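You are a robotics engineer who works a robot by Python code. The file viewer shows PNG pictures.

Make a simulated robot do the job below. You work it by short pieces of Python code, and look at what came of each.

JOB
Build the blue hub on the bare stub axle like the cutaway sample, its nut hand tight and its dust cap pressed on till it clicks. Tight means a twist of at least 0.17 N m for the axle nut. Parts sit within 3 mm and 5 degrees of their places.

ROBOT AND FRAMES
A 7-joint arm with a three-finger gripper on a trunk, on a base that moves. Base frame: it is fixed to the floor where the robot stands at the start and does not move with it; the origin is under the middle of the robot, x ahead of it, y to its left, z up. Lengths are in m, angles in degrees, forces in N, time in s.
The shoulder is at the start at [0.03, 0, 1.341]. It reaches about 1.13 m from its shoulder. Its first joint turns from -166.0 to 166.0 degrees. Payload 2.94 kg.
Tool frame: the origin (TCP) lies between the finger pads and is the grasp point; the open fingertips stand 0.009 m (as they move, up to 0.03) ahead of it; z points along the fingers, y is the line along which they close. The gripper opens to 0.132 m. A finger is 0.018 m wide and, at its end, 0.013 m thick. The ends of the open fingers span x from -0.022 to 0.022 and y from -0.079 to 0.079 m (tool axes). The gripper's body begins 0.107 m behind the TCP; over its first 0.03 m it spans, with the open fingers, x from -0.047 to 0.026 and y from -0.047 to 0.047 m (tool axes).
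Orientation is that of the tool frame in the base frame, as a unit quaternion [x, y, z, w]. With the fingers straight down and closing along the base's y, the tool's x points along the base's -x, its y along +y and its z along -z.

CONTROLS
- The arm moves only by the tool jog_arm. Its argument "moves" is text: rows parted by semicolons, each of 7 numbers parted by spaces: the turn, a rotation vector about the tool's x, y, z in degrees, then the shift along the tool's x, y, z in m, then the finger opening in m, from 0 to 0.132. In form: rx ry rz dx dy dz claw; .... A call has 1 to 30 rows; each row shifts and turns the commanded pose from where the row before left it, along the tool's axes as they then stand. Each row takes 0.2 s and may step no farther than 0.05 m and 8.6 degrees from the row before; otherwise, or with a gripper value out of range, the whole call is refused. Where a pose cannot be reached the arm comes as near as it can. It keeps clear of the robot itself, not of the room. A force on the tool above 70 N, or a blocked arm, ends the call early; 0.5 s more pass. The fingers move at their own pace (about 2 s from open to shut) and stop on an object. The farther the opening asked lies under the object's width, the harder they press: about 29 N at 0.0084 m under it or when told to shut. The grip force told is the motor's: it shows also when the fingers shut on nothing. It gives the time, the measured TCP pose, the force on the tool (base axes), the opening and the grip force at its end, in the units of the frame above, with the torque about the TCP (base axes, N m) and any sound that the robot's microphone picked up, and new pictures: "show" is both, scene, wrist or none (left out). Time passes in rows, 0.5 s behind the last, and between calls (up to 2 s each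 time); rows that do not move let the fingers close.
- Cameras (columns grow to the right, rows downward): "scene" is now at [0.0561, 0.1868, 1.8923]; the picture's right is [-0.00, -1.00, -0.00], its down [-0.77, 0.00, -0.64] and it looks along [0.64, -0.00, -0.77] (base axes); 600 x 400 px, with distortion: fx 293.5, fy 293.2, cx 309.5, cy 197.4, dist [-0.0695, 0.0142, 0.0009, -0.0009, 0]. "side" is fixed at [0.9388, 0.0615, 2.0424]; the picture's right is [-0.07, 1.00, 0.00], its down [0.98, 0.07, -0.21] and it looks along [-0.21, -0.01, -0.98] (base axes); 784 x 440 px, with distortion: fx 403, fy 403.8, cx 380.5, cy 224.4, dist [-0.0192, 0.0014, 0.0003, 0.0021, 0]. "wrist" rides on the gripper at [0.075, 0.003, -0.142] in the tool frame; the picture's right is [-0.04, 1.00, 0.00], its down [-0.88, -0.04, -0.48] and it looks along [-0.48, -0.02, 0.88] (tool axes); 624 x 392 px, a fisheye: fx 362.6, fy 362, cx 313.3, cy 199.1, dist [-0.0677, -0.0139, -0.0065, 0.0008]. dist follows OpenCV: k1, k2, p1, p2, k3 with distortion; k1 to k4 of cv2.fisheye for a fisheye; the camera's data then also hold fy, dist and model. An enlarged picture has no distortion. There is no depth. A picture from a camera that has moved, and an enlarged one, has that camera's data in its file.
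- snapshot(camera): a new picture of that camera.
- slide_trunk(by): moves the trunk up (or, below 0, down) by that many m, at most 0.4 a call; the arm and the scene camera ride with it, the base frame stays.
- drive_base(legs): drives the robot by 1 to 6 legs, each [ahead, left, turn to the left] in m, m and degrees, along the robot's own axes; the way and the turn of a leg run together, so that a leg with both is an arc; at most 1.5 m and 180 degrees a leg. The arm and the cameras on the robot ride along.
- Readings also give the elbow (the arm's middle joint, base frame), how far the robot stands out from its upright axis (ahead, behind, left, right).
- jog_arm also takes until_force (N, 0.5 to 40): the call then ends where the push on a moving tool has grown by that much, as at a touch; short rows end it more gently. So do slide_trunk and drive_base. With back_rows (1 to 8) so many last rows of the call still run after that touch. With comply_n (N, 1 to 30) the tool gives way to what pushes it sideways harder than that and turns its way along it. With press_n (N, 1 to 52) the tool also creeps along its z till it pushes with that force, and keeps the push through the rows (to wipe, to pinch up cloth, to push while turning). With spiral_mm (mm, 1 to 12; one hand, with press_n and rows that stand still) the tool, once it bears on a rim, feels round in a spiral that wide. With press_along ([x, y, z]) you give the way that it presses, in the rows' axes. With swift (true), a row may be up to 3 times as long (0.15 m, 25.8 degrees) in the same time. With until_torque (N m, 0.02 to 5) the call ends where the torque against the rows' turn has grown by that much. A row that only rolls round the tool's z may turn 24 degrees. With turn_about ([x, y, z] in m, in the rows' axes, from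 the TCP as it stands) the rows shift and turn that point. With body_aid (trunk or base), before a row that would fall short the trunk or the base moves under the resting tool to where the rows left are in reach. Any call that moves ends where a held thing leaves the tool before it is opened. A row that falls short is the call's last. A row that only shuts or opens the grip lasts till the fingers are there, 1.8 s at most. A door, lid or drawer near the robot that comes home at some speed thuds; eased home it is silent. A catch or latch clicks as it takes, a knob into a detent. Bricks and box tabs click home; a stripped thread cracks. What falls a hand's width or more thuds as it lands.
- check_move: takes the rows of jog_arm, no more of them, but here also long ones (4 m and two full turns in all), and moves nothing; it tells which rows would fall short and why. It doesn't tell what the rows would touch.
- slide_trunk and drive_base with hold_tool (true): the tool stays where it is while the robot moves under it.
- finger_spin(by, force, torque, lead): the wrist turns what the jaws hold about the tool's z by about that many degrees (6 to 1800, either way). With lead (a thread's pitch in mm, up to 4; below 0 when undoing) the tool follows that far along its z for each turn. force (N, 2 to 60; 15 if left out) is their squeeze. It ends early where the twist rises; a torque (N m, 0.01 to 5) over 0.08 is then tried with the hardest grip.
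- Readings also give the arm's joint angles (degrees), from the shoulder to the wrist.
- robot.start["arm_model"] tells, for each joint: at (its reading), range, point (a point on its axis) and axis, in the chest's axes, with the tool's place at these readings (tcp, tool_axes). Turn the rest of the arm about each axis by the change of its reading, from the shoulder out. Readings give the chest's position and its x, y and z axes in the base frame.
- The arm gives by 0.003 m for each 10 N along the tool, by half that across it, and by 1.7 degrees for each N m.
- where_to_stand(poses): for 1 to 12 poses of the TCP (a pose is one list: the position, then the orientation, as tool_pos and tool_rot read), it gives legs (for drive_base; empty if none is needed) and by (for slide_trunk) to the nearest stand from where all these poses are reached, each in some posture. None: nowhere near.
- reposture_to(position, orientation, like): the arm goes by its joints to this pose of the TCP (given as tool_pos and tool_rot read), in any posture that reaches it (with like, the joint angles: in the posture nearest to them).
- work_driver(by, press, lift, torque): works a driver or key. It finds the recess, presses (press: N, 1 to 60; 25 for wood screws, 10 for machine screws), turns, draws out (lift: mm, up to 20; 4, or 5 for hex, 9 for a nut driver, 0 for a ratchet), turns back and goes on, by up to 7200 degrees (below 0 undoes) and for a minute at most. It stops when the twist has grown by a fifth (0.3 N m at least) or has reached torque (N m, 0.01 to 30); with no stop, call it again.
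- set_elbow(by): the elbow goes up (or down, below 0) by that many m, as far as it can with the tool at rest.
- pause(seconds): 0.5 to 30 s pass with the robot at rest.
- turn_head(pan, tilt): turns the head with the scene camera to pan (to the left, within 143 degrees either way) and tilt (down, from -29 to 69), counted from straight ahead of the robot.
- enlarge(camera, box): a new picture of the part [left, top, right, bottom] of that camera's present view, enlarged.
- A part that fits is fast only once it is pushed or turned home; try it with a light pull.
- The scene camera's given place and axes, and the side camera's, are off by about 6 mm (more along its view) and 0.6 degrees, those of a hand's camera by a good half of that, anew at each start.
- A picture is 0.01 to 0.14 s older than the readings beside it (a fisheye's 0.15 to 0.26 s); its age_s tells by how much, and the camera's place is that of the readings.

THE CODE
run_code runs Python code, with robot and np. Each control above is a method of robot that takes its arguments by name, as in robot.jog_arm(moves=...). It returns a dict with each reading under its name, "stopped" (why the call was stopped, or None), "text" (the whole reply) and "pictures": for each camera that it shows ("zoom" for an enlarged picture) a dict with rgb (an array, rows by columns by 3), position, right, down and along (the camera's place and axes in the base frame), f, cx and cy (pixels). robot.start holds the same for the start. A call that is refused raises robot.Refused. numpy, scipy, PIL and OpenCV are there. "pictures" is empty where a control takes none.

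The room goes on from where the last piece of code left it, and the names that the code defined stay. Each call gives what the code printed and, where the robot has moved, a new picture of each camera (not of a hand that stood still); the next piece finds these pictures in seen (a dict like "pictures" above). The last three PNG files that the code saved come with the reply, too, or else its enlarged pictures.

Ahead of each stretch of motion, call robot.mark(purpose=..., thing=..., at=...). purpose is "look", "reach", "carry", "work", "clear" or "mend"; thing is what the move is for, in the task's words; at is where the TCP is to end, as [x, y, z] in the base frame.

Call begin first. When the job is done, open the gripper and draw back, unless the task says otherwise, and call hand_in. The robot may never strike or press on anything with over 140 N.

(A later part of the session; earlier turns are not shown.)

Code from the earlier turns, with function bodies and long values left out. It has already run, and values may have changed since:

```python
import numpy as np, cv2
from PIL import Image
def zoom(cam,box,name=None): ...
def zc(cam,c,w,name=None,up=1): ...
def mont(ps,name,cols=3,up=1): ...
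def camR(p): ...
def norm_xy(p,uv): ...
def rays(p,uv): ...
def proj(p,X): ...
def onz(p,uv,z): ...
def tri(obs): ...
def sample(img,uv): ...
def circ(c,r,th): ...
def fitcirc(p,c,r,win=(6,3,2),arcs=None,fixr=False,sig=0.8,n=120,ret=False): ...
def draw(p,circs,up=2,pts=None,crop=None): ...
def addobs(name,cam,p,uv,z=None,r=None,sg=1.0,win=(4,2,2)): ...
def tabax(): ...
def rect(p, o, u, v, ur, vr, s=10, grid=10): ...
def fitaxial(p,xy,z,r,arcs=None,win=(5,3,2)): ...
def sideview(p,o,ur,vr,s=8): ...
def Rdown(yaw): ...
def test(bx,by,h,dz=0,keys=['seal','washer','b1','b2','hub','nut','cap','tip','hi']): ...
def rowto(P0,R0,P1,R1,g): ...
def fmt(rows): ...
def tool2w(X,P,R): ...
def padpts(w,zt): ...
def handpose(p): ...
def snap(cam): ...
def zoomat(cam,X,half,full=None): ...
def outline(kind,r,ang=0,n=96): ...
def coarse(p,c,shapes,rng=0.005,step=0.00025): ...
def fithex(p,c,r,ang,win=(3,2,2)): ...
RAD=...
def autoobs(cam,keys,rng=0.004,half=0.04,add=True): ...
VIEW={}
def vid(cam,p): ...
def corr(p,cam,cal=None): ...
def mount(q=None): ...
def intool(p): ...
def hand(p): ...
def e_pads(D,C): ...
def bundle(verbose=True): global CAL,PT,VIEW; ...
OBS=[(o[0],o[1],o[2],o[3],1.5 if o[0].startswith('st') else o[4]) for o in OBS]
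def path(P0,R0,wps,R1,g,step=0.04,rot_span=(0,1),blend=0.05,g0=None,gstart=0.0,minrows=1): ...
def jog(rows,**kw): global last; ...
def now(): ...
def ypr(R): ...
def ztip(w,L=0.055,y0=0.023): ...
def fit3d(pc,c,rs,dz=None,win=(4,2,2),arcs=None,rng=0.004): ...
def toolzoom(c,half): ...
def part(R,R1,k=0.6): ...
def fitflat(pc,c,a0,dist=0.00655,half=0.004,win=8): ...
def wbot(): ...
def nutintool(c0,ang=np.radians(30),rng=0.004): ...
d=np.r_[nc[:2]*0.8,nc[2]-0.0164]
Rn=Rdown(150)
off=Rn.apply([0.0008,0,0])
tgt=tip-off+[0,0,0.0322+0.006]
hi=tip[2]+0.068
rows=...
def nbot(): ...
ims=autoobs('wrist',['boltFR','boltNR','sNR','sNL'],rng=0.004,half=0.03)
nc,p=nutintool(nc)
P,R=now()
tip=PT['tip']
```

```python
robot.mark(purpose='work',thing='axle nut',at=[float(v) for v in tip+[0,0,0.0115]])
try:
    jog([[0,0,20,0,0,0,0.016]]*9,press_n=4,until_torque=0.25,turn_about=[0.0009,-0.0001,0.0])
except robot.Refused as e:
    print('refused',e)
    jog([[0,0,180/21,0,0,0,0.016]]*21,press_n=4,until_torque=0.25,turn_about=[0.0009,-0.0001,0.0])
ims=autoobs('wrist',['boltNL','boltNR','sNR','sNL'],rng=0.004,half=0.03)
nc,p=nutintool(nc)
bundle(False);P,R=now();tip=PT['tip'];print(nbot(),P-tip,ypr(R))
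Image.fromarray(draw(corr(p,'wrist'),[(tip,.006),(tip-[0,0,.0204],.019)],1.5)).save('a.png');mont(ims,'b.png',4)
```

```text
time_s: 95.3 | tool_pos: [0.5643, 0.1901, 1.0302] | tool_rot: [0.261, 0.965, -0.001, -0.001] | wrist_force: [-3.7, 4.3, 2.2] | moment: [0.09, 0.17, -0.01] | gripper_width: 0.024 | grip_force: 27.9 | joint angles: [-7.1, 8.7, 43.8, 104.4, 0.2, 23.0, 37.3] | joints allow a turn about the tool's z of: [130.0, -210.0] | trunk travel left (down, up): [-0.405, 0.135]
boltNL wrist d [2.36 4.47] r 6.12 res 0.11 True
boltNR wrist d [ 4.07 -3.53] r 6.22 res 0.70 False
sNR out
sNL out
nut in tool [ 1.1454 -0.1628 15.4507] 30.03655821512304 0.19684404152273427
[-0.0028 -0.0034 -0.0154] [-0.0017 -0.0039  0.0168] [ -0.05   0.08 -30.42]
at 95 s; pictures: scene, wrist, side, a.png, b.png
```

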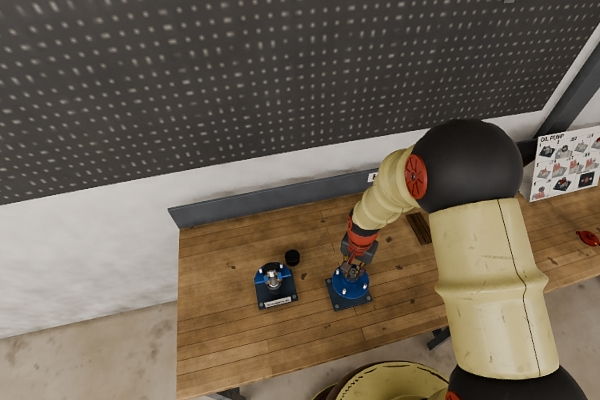

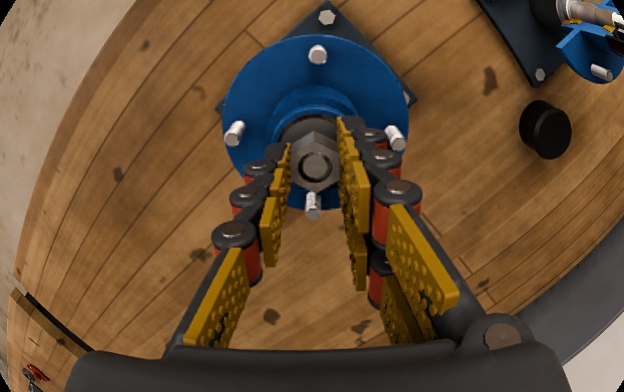

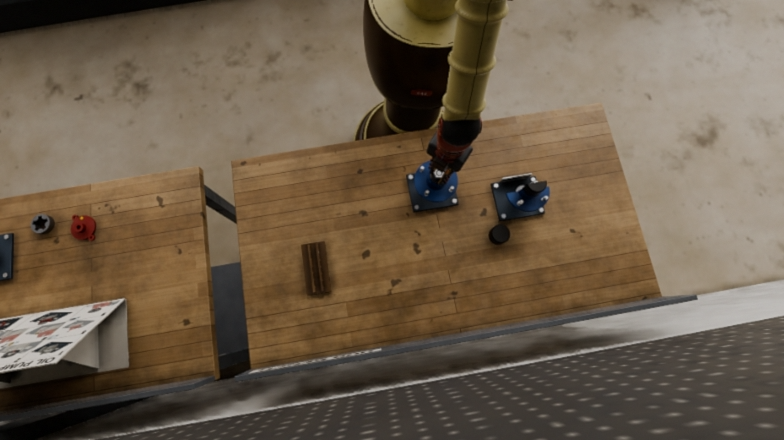

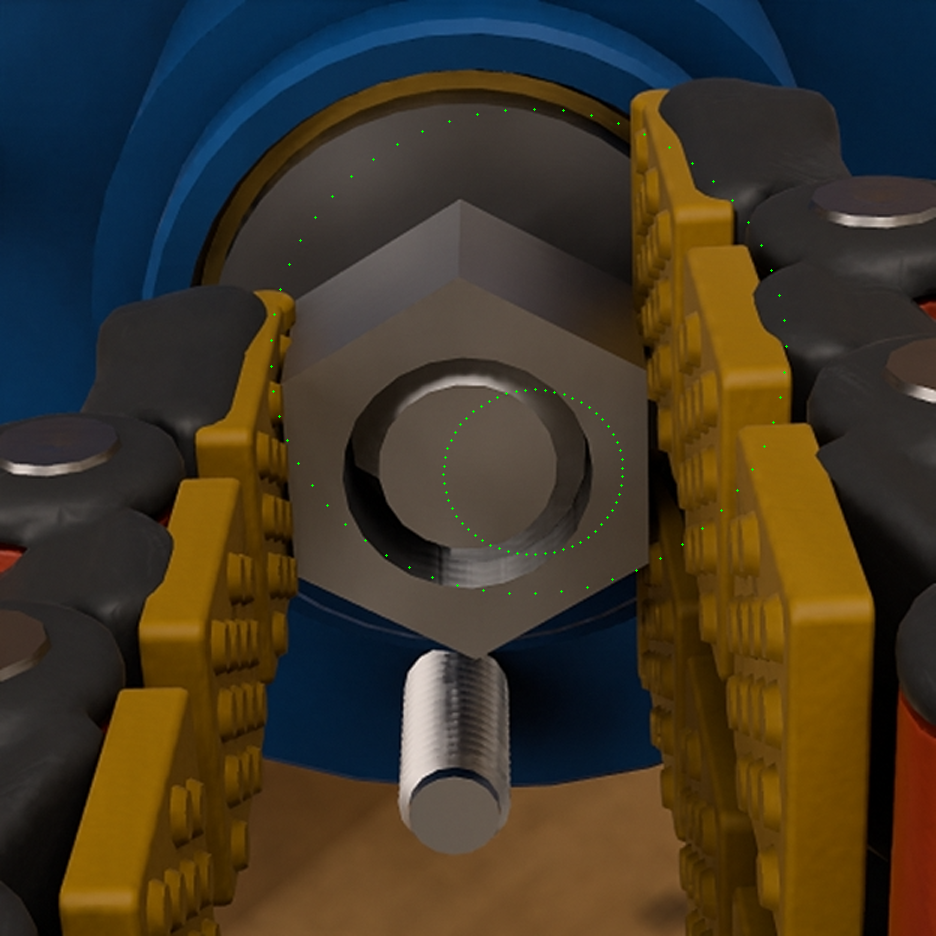

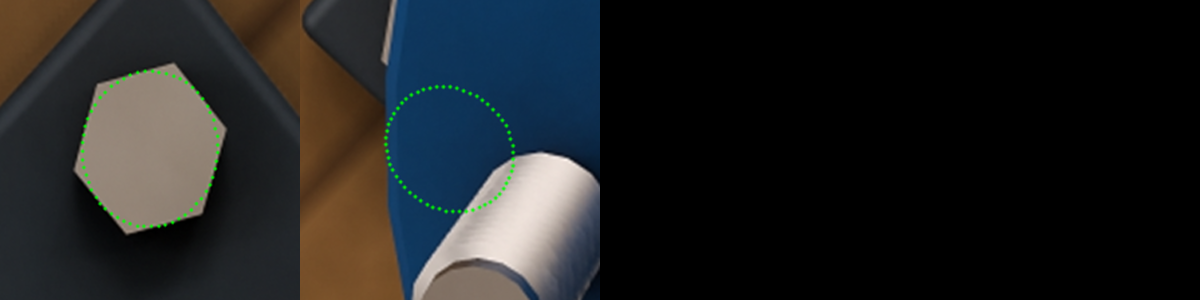

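```python
print(OBS[-1][0]);OBS.pop();VIEW.pop(vid('wrist',p),None)
def rel():
    global nc
    nc,p=nutintool(nc,ang=NANG);pt=intool(p)
    o=fit3d(pt,nc+[0,0,DZ],[.00596],rng=0.0015)
    print('tip in tool',o[0][2]*1000,'nut top above tip',(o[0][2]-nc)[2]*1000,'age',p['age_s']);return p,o
NANG=np.radians(30);DZ=0.0013
p,o=rel()
ims=autoobs('wrist',['tip','boltNL'],rng=0.003,half=0.03)
bundle(False);P,R=now();tip=PT['tip'];print(nbot(),P-tip,ypr(R))
Image.fromarray(draw(corr(p,'wrist'),[(tip,.006),(tip-[0,0,.0204],.019)],1.5)).save('a.png')
```

```text
boltNL
nut in tool [ 1.1786 -0.1501 15.2833] 29.95978688147127 0.19416279291600497
  r0 5.96 r 5.96 res 0.15 at given z [ 1.1467 -0.1702 16.5833] by size [ 1.1924 -0.1681 16.4781]
tip in tool [ 1.1924 -0.1681 16.4781] nut top above tip 1.1948443637888884 age 0.18
tip wrist d [-0.33  0.77] r 5.97 res 0.16 True
boltNL wrist d [1.72 2.74] r 6.14 res 0.37 True
[-0.0008  0.0001 -0.0141] [ 0.0004 -0.0003  0.0178] [ -0.08   0.1  -30.39]
at 95 s; pictures: a.png
```

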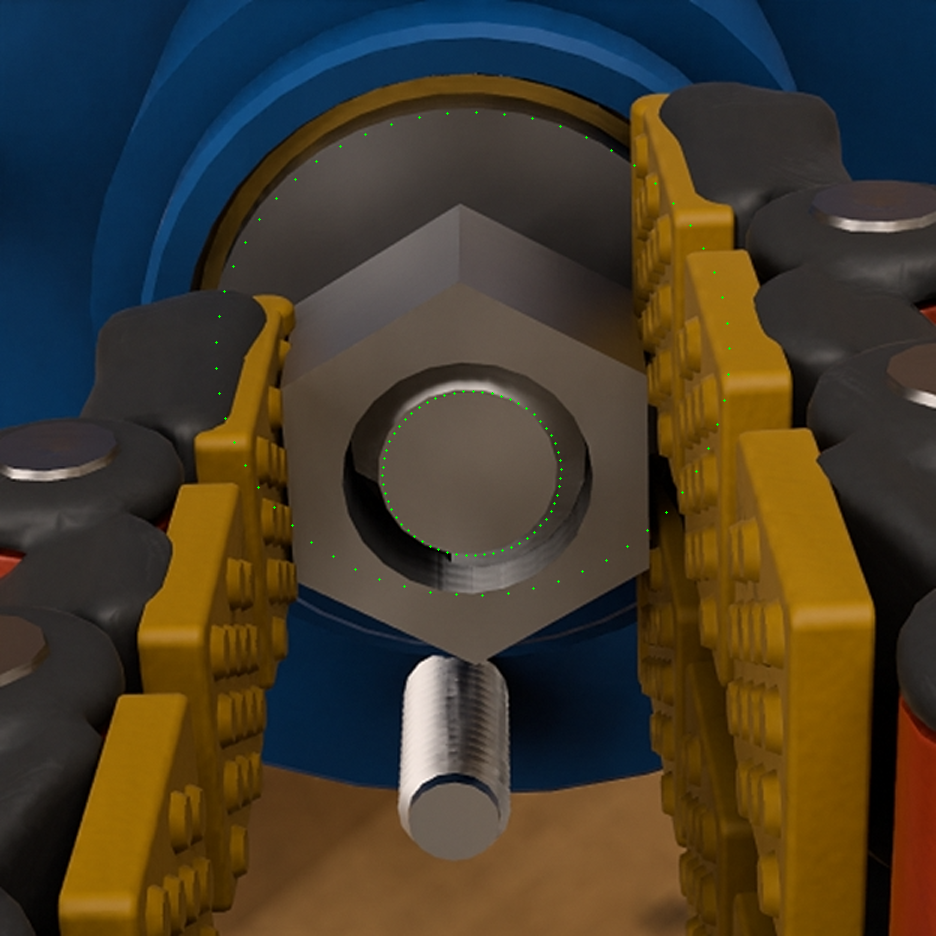

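```python
OBS.pop();OBS.pop();bundle(False)
jog([[0,0,0,0.0017,0.0001,0,0.034],[0,0,0,0,0,0,0.034],[0,0,0,0,0,0,0.034]]+[[0,0,-20,0,0,0,0.034]]*6+[[0,0,0,0,0,0,0.034]])
nc=np.array([0,0,0.015]);p,o=rel()
Image.fromarray(draw(intool(p),[(o[0][2],.006)],1.5)).save('a.png')
```

```text
time_s: 98.6 | tool_pos: [0.5636, 0.1896, 1.0288] | tool_rot: [-0.707, 0.707, -0.002, -0.002] | wrist_force: [-0.2, 0.5, -0.9] | moment: [-0.02, -0.01, 0.0] | gripper_width: 0.0342 | grip_force: 0.0 | joint angles: [-7.3, 8.7, 43.8, 104.9, -0.6, 22.4, -82.1] | joints allow a turn about the tool's z of: [250.0, -90.0] | trunk travel left (down, up): [-0.405, 0.135]
nut in tool [-0.0567 -0.6182 14.9599] 30.279041779299483 0.12630753013070775
  r0 5.96 r 5.96 res 0.21 at given z [-0.0752 -0.6272 16.2599] by size [-0.0609 -0.6264 16.2277]
tip in tool [-0.0609 -0.6264 16.2277] nut top above tip 1.2677986433433375 age 0.189
at 99 s; pictures: scene, wrist, side, a.png
```

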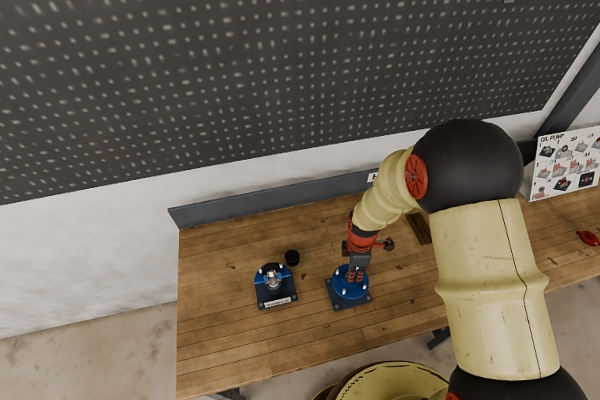

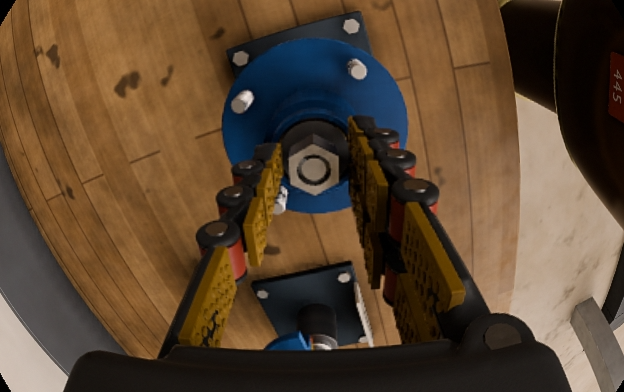

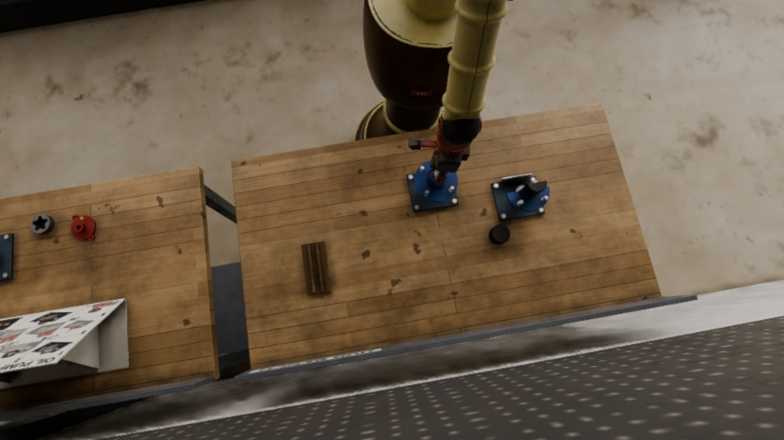

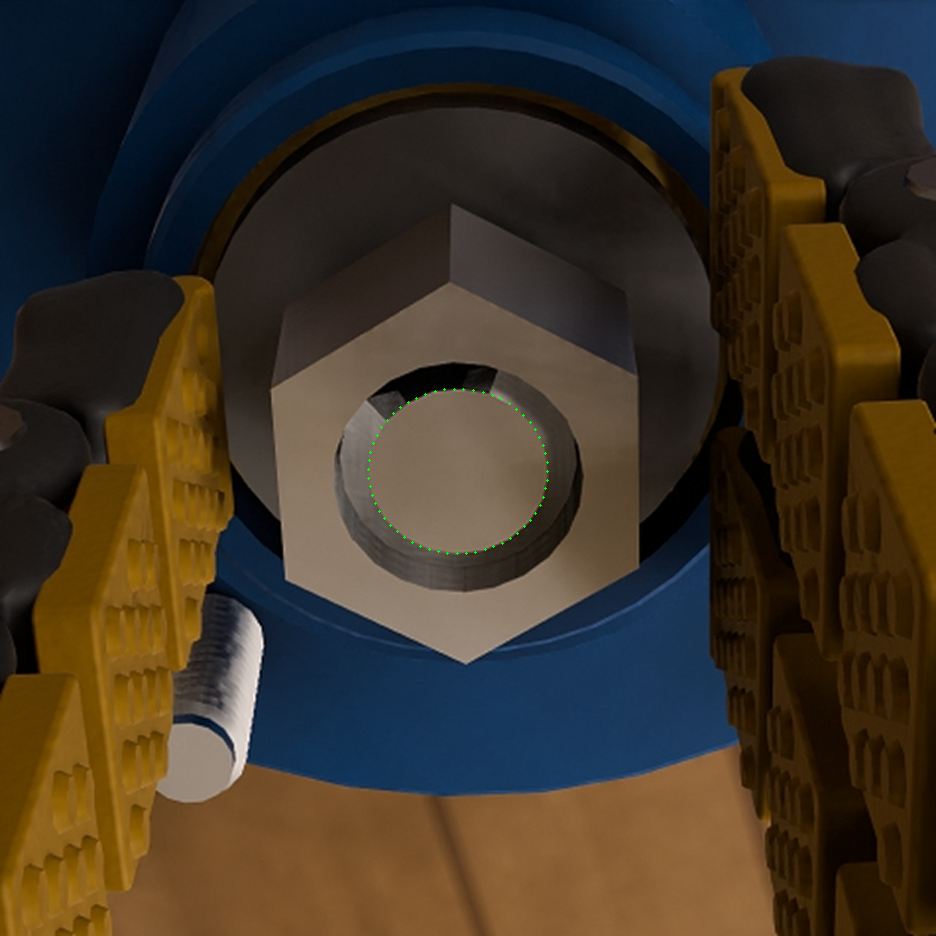

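```python
last=robot.finger_spin(by=1440,force=15,torque=0.28,lead=1.5);print(last['text'])
P,R=now();print(P-tip,ypr(R))
p=toolzoom([0,0,0.016],0.03);Image.fromarray(draw(p,[],1.5)).save('a.png')
mont([zoomat('scene',tip-[0,0,.01],0.03),zoomat('side',tip-[0,0,.01],0.03)],'b.png',2)
```

```text
time_s: 157.0
tool_pos: [0.564, 0.1909, 1.0244]
tool_rot: [-0.398, 0.917, -0.004, 0.003]
wrist_force: [-0.4, -0.1, 0.2]
mean force: [-0.58, -0.42, -0.95]
moment: [0.02, -0.01, -0.01]
gripper_width: 0.0366
grip_force: 0.1
joint angles: [-7.5, 9.3, 43.7, 105.0, -0.6, 21.2, -38.8]
elbow: [0.3674, 0.1658, 1.6664]
trunk travel left (down, up): [-0.405, 0.135]
robot x, y, heading: [0.0968, 0.1318, 0.1]
stands out: [0.52, 0.282, 0.273, 0.27]
chest position: [0.1048, 0.1343, 1.3408]
chest axes: [[1.0, 0.001, -0.004], [-0.001, 1.0, -0.0014], [0.004, 0.0014, 1.0]]
head pan, tilt: [-0.2, 50.3]
fingers rolled: 1339.0
strokes: 10
stopped: the twist at the wrist rose to the torque asked for
[0.0019 0.002  0.0101] [-0.46 -0.24 46.91]
at 157 s; pictures: scene, wrist, side, a.png, b.png
```

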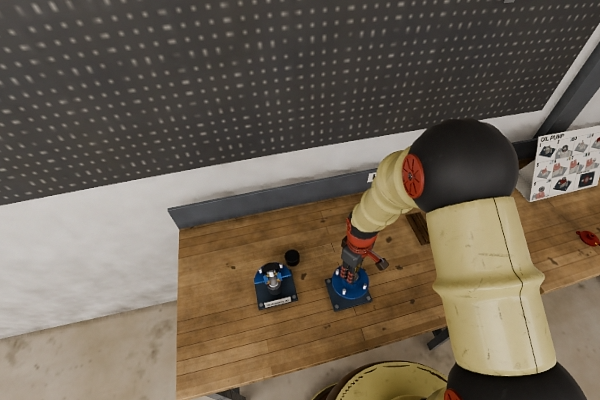

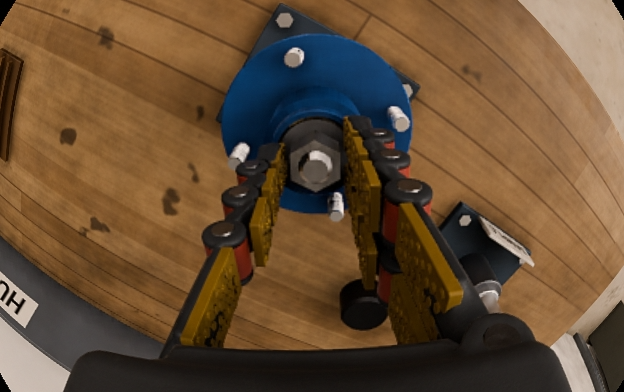

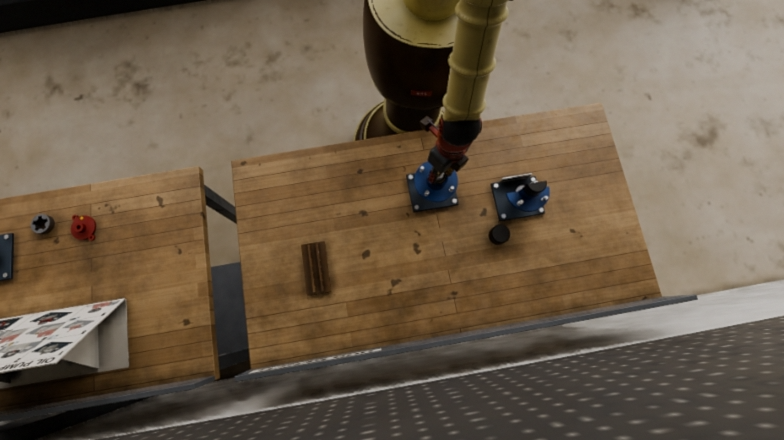

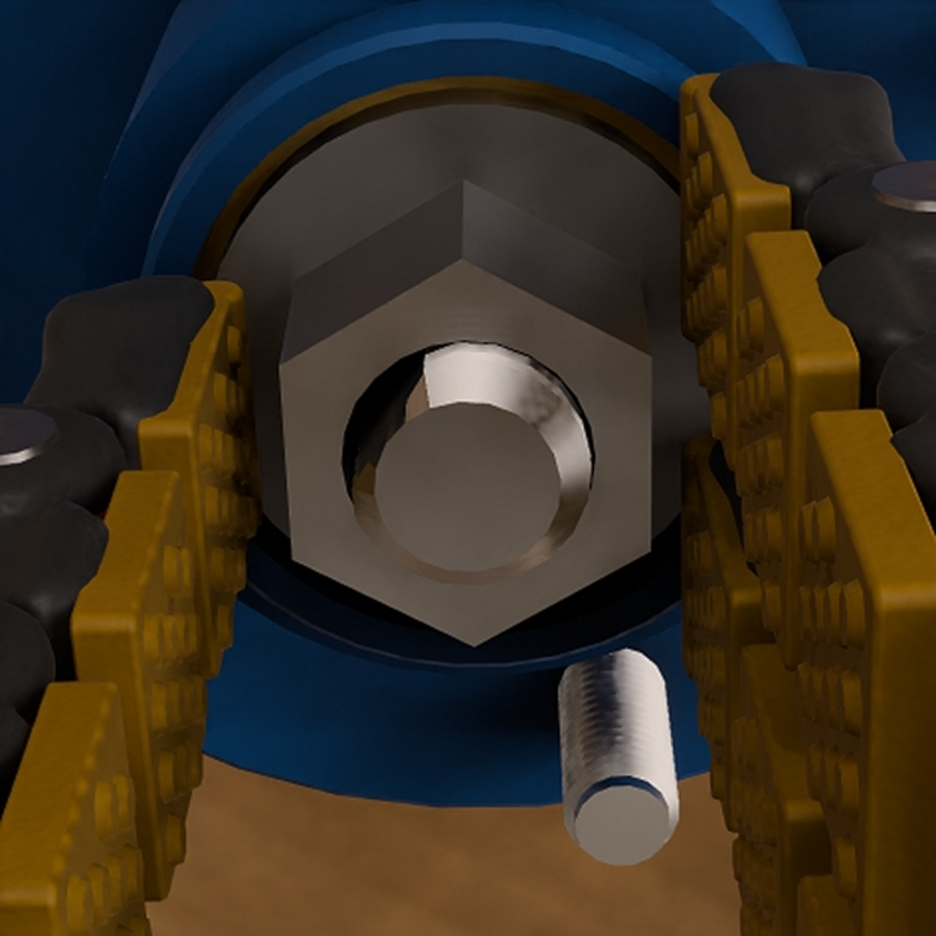

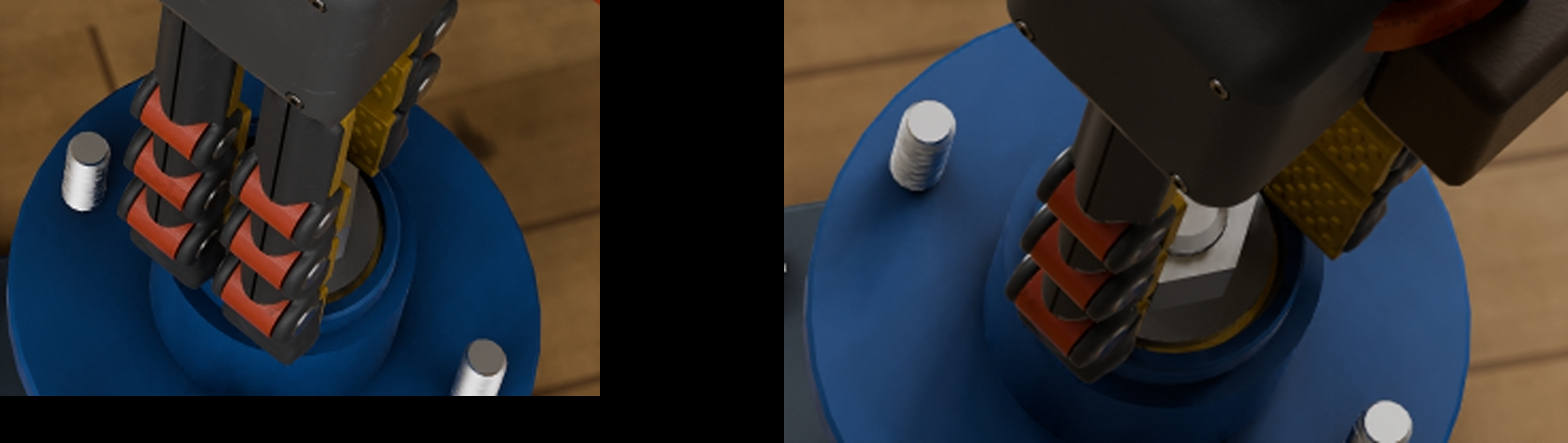

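```python
nc=np.array([0.002,0,0.0138]);DZ=-0.0037
p,o=rel()
pt=intool(p);c,rr,res=fitcirc(pt,o[0][2]+[0,0,.0204],.019,(4,2,2),[(-60,45)],fixr=True);print('washer',c*1000,res)
for h in (0.0160,0.0167,0.0175):
    print(h,(proj(pt,nc+[.012/np.cos(np.pi/6),0,h])+.5)*1.5-.5)
ims=autoobs('wrist',['tip','boltNR','sNR'],rng=0.004,half=0.03)
bundle(False);P,R=now();tip=PT['tip'];print(P-tip,ypr(R))
Image.fromarray(draw(pt,[(o[0][2],.006),(o[0][2]+[0,0,.0204],.019)],1.5,[nc+[.012/np.cos(np.pi/6),0,.0167]])).save('a.png')
pcap=zoomat('wrist',PT['cap'],0.05);Image.fromarray(draw(corr(pcap,'wrist'),[(PT['cap'],.025),(PT['cap']-[0,0,.003],.028),(np.r_[PT['cap'][:2],PT['b2'][2]-.016],.028)],1.5)).save('b.png');print(PT['cap'],PT['b2'])
```

```text
nut in tool [ 1.8887  0.1007 14.7958] 30.876175731025498 0.21797869995997882
  r0 5.96 r 5.98 res 0.23 at given z [ 1.5492  0.0218 11.0958] by size [ 1.8245  0.034  10.4804]
tip in tool [ 1.8245  0.034  10.4804] nut top above tip -4.315357463588382 age 0.197
washer [ 2.0113  0.2579 30.8804] 0.1438398439481525
0.016 [[460.3412 199.7432]]
0.0167 [[460.3762 196.6589]]
0.0175 [[460.4159 193.1594]]
tip wrist d [0.58 0.5 ] r 5.94 res 0.22 True
boltNR wrist d [0.89 0.49] r 6.10 res 0.17 True
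sNR wrist d [ 0.17 -0.08] r 6.11 res 0.12 True
[0.0013 0.0014 0.0104] [-0.44 -0.25 46.85]
[0.6895 0.3922 0.8957] [0.6742 0.0447 0.876 ]
at 157 s; pictures: a.png, b.png
```

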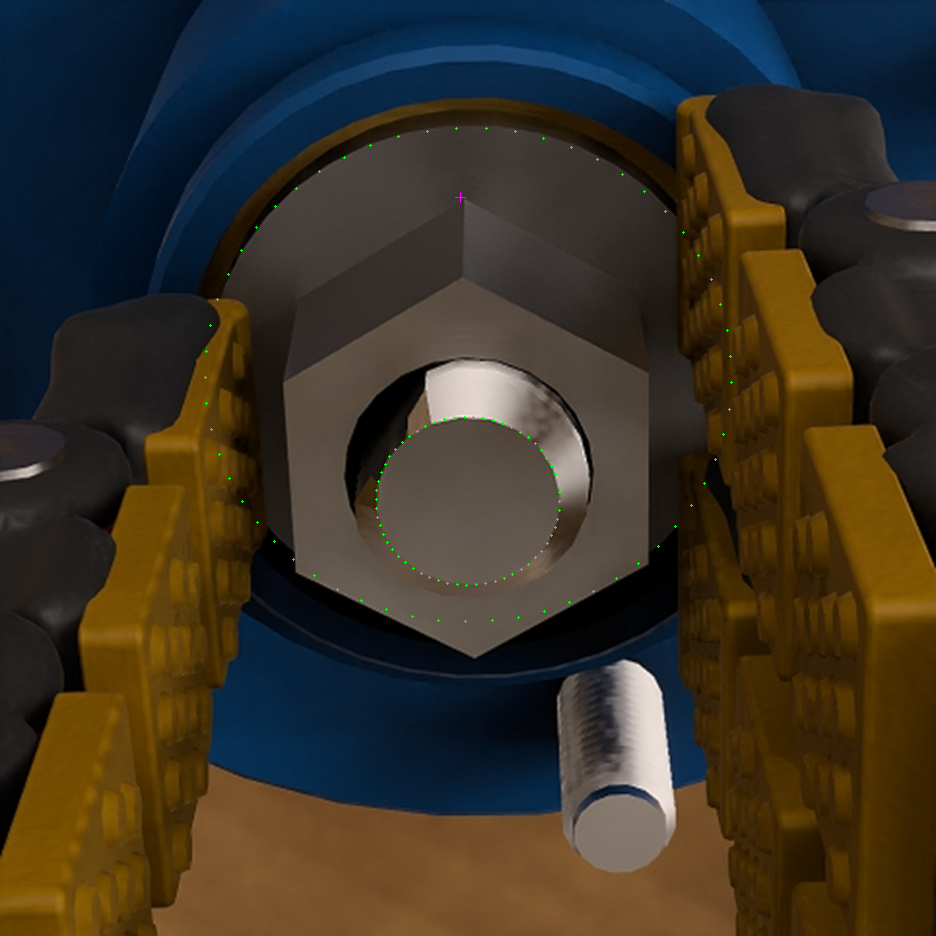

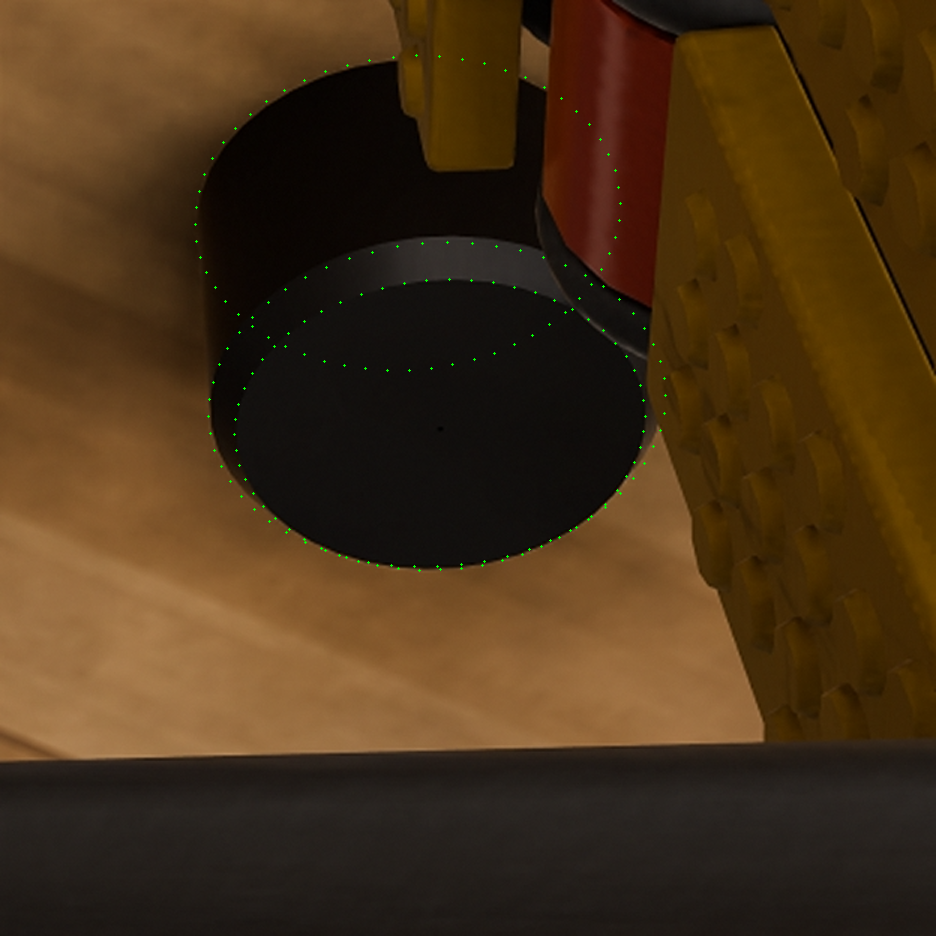

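```python
OBS.append(('cap','wrist',pcap,(np.array([440,429])+.5)/1.5-.5,1.0));bundle(False);P,R=now();tip=PT['tip'];print(PT['cap'])
tgt=PT['cap']+[0,0,0.055];hi=tip[2]+0.055
robot.mark(purpose='reach',thing='dust cap',at=[float(v) for v in PT['cap']+[0,0,0.009]])
rows=path(P,R,[np.r_[P[:2],hi+0.005],np.r_[tgt[:2],hi-0.01],tgt],Rdown(10),0.076,step=0.036,blend=0.035,rot_span=(0.12,0.7))
rows=np.vstack([rows,[0,0,0,0,0,0,0.076]])
print(len(rows),robot.check_move(moves=fmt(rows))['text'])
jog(rows);P,R=now();print(P-tgt,ypr(R))
p=zoomat('wrist',PT['cap'],0.045);pc=corr(p,'wrist')
def bright(p,g=0.55):
    o=dict(p);o['rgb']=(255*(p['rgb']/255.)**g).astype(np.uint8);return o
Image.fromarray(draw(bright(pc),[(PT['cap'],.025),(PT['cap']-[0,0,.004],.028),(PT['cap']-[0,0,.035],.028)],1.5,[PT['cap']])).save('a.png')
```

```text
[0.6894 0.3923 0.8957]
13 every row is in reach
time_s: 160.0 | tool_pos: [0.6884, 0.3906, 0.9491] | tool_rot: [-0.088, 0.996, -0.001, -0.001] | wrist_force: [-0.9, -0.1, -0.3] | moment: [0.01, 0.02, -0.01] | gripper_width: 0.0765 | grip_force: 0.0 | joint angles: [-24.6, 36.2, 35.8, 76.3, -0.1, 31.5, 14.6] | joints allow a turn about the tool's z of: [150.0, -180.0] | trunk travel left (down, up): [-0.405, 0.135]
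[-0.0022 -0.0016 -0.0001] [-0.09  0.04 10.11]
at 160 s; pictures: scene, wrist, side, a.png
```

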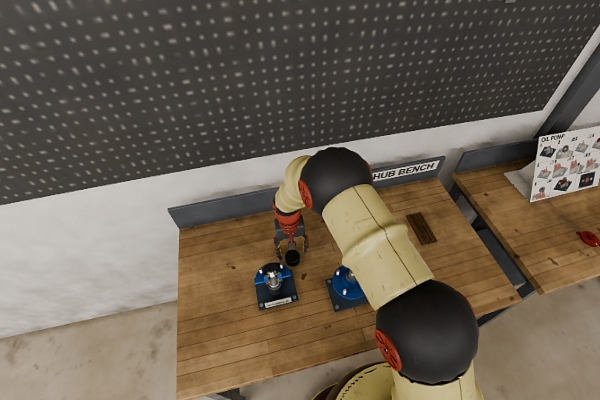

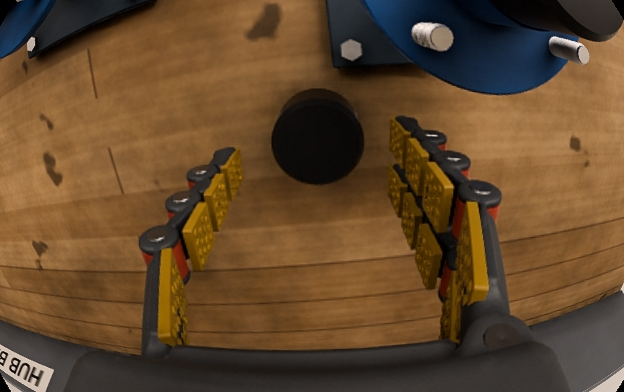

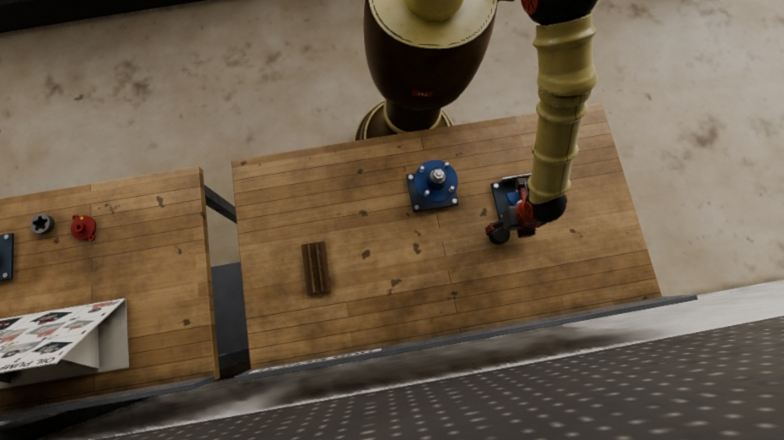

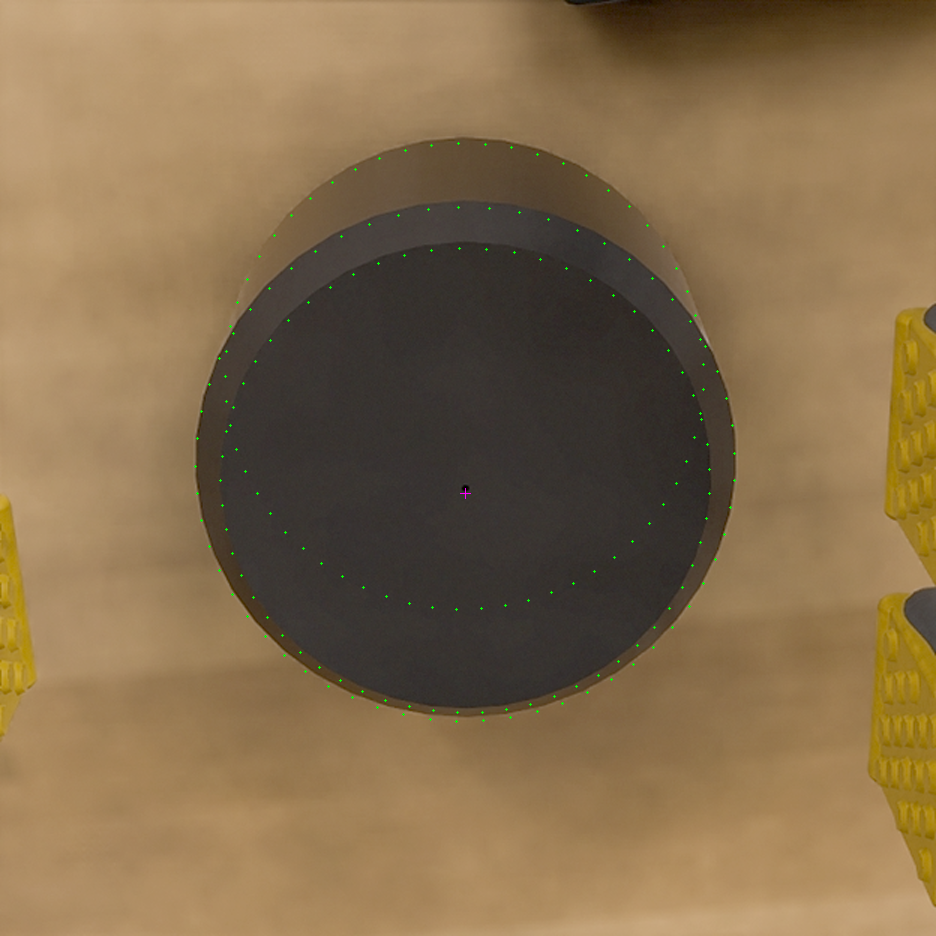

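```python
o=fit3d(bright(pc),PT['cap'],[.025],rng=0.002);cc=o[0][0];RAD['cap']=[o[0][1]]
tgt=cc+[0,0,0.008]
rows=path(P,R,[tgt],R,0.068,step=0.02)
rows=np.vstack([rows,[0,0,0,0,0,0,0.068],[0,0,0,0,0,0,0.044]])
jog(rows);P,R=now();R_c=R;print(P-tgt,ypr(R))
p=toolzoom([0,0,.008],0.042);o=fit3d(bright(intool(p)),[0,0,.008],RAD['cap']);ct=o[0][2]
Image.fromarray(draw(bright(intool(p)),[(ct,.025),(ct+[0,0,.035],.028)],1.5,[ct])).save('a.png')
```

```text
r0 25.00 r 25.01 res 0.13 at given z [688.822  392.261  895.7093] by size [688.7827 392.2551 895.8179]
time_s: 162.3 | tool_pos: [0.6919, 0.392, 0.9] | tool_rot: [-0.088, 0.996, -0.003, 0.002] | wrist_force: [0.9, -0.4, -0.7] | mean force: [0.23, -0.09, -0.12] | moment: [0.01, -0.02, 0.01] | gripper_width: 0.0553 | grip_force: 28.6 | joint angles: [-24.7, 41.4, 36.5, 73.1, -0.7, 28.5, 15.2] | joints allow a turn about the tool's z of: [150.0, -180.0] | trunk travel left (down, up): [-0.405, 0.135]
[ 0.0022 -0.0013  0.    ] [-0.26 -0.25 10.14]
  r0 25.01 r 25.17 res 0.18 at given z [ 0.336  -0.0415  8.    ] by size [ 0.7912 -0.0212  7.02  ]
at 162 s; pictures: scene, wrist, side, a.png
```

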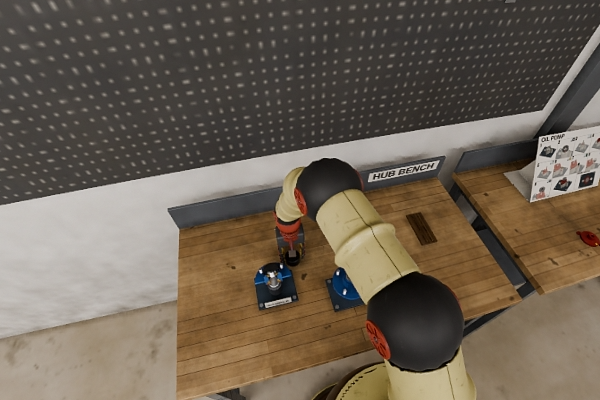

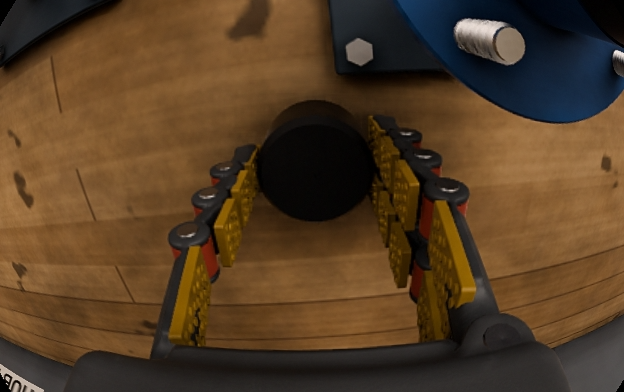

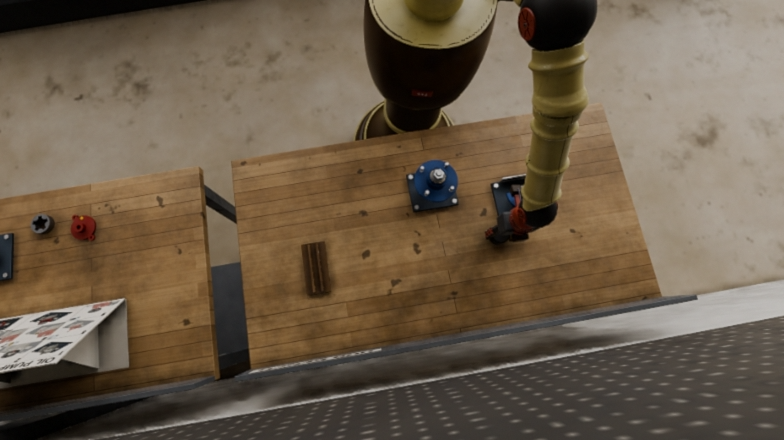

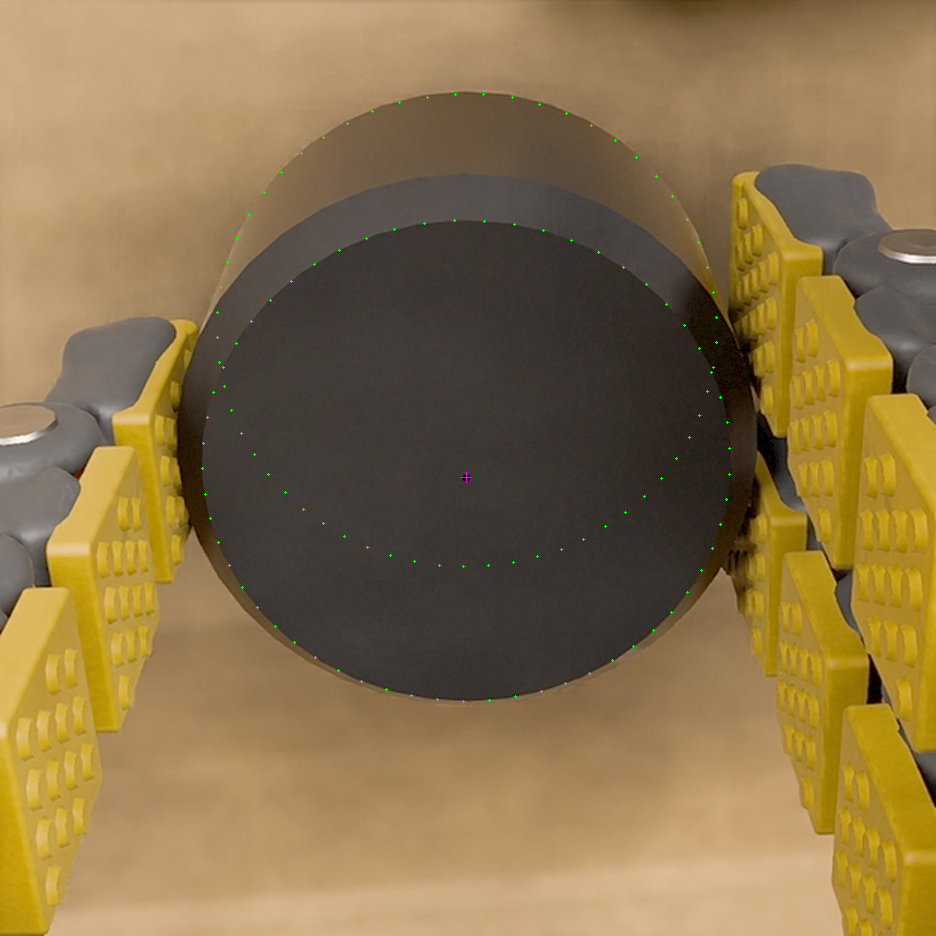

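```python
tip=PT['tip'];off=Rdown(10).apply([0.0008,0,0]);tgt=tip-off+[0,0,0.0423-0.013]
robot.mark(purpose='carry',thing='dust cap',at=[float(v) for v in tip+[0,0,0.02]])
hi=tip[2]+0.080
rows=path(P,R,[np.r_[P[:2],hi],np.r_[tgt[:2],hi],tgt],Rdown(10),0.044,step=0.036,blend=0.055)
rows=np.vstack([rows,[0,0,0,0,0,0,0.044]])
print(len(rows),robot.check_move(moves=fmt(rows))['text'])
jog(rows);P,R=now();print(P-tgt,ypr(R))
def capstate(name='a.png'):
    global P,R,tip,ct
    ims=autoobs('wrist',['boltNR','boltNL','sNR'],rng=0.004,half=0.03)
    p=toolzoom([0,0,.02],0.05);o=fit3d(bright(intool(p)),ct,RAD['cap']);ct=o[0][2]
    bundle(False);P,R=now();tip=PT['tip'];print('cap top',(P+R.apply(ct)-tip)*1000,'bottom',(P+R.apply(ct+[0,0,.035])-tip)*1000,'tcp',(P-tip)*1000,ypr(R))
    pc=bright(corr(p,'wrist'))
    Image.fromarray(draw(pc,[(tip-[0,0,.0284],.029),(P+R.apply(ct),.025)],1.5)).save(name);return pc
pc=capstate()
print(fitcirc(pc,tip-[0,0,.0284],.029,(4,2,2),[(140,240)],fixr=True)[0]-tip)
```

```text
15 every row is in reach
time_s: 165.9 | tool_pos: [0.5639, 0.1907, 1.0413] | tool_rot: [-0.085, 0.996, -0.001, -0.003] | wrist_force: [-0.5, -0.1, -1.1] | moment: [0.0, -0.03, -0.04] | gripper_width: 0.0553 | grip_force: 28.5 | joint angles: [-7.4, 7.6, 43.1, 105.0, 0.2, 24.2, -2.5] | joints allow a turn about the tool's z of: [170.0, -170.0] | trunk travel left (down, up): [-0.405, 0.135]
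[ 0.0014  0.0014 -0.0006] [0.14 0.09 9.7 ]
boltNR wrist d [1.44 0.33] r 6.13 res 0.10 True
boltNL wrist d [1.39 0.66] r 6.14 res 0.13 True
sNR wrist d [1.47 1.06] r 6.13 res 0.11 True
  r0 25.01 r 25.01 res 0.17 at given z [ 0.8174 -0.0343  7.02  ] by size [ 0.7969 -0.0352  7.064 ]
cap top [ 0.0905  0.9313 20.7819] bottom [  0.0145   1.0018 -14.218 ] tcp [ 0.8854  1.0861 27.8445] [0.13 0.1  9.7 ]
[ 0.      0.0001 -0.0284]
at 166 s; pictures: scene, wrist, side, a.png
```

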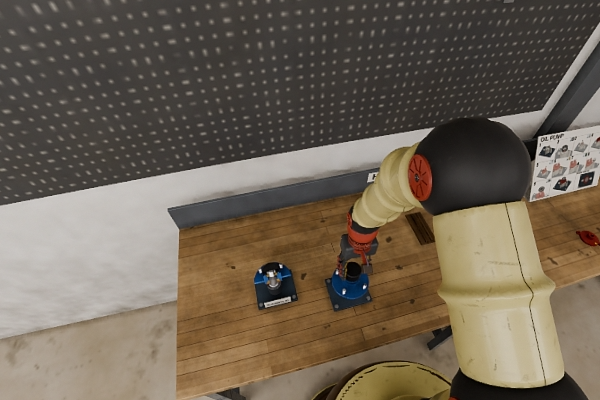

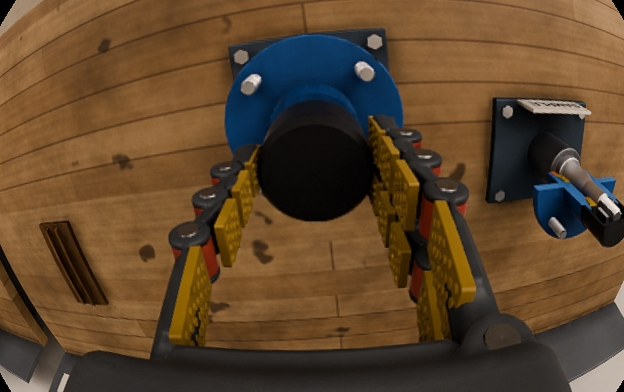

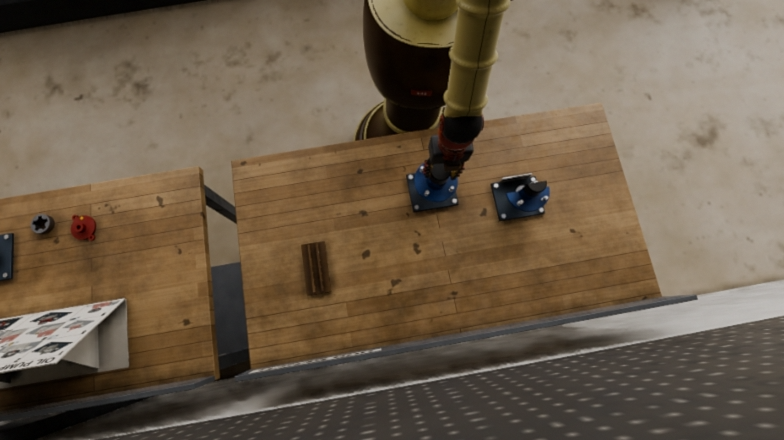

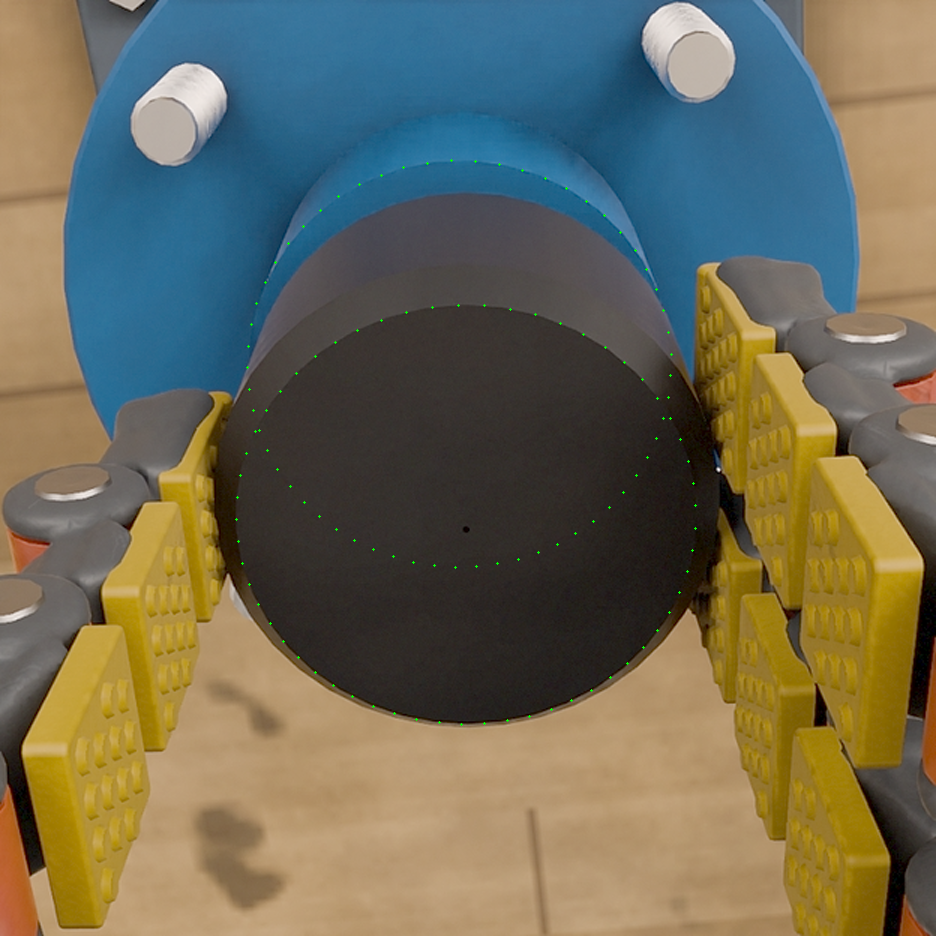

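```python
mid=P+[0,-0.0007,-0.003];tgt=mid+[0,0,-0.0135]
rows=path(P,R,[mid,tgt],R,0.044,step=0.0025,blend=0.001)
jog(rows,until_force=8,comply_n=2)
pc=capstate()
mont([bright(zoomat('scene',tip-[0,0,.02],0.04)),bright(zoomat('side',tip-[0,0,.02],0.04))],'b.png',2)
```

```text
time_s: 167.9 | tool_pos: [0.5652, 0.1905, 1.0282] | tool_rot: [-0.085, 0.996, -0.001, -0.002] | wrist_force: [-1.1, 0.0, 7.0] | moment: [-0.02, -0.01, -0.01] | gripper_width: 0.0553 | grip_force: 28.6 | joint angles: [-7.3, 9.0, 43.9, 104.4, 0.1, 22.5, -2.4] | joints allow a turn about the tool's z of: [170.0, -170.0] | trunk travel left (down, up): [-0.405, 0.135]
boltNR wrist d [-0.64  0.85] r 6.13 res 0.09 True
boltNL wrist d [-0.52  0.97] r 6.10 res 0.12 True
sNR wrist d [-0.16  1.15] r 6.13 res 0.10 True
  r0 25.01 r 25.01 res 0.18 at given z [ 0.7998 -0.0498  7.064 ] by size [ 0.7941 -0.0501  7.0762]
cap top [0.3775 0.56   7.1421] bottom [  0.3816   0.5432 -27.8579] tcp [ 1.1512  0.7455 14.2184] [-0.03 -0.    9.63]
at 168 s; pictures: scene, wrist, side, a.png, b.png
```

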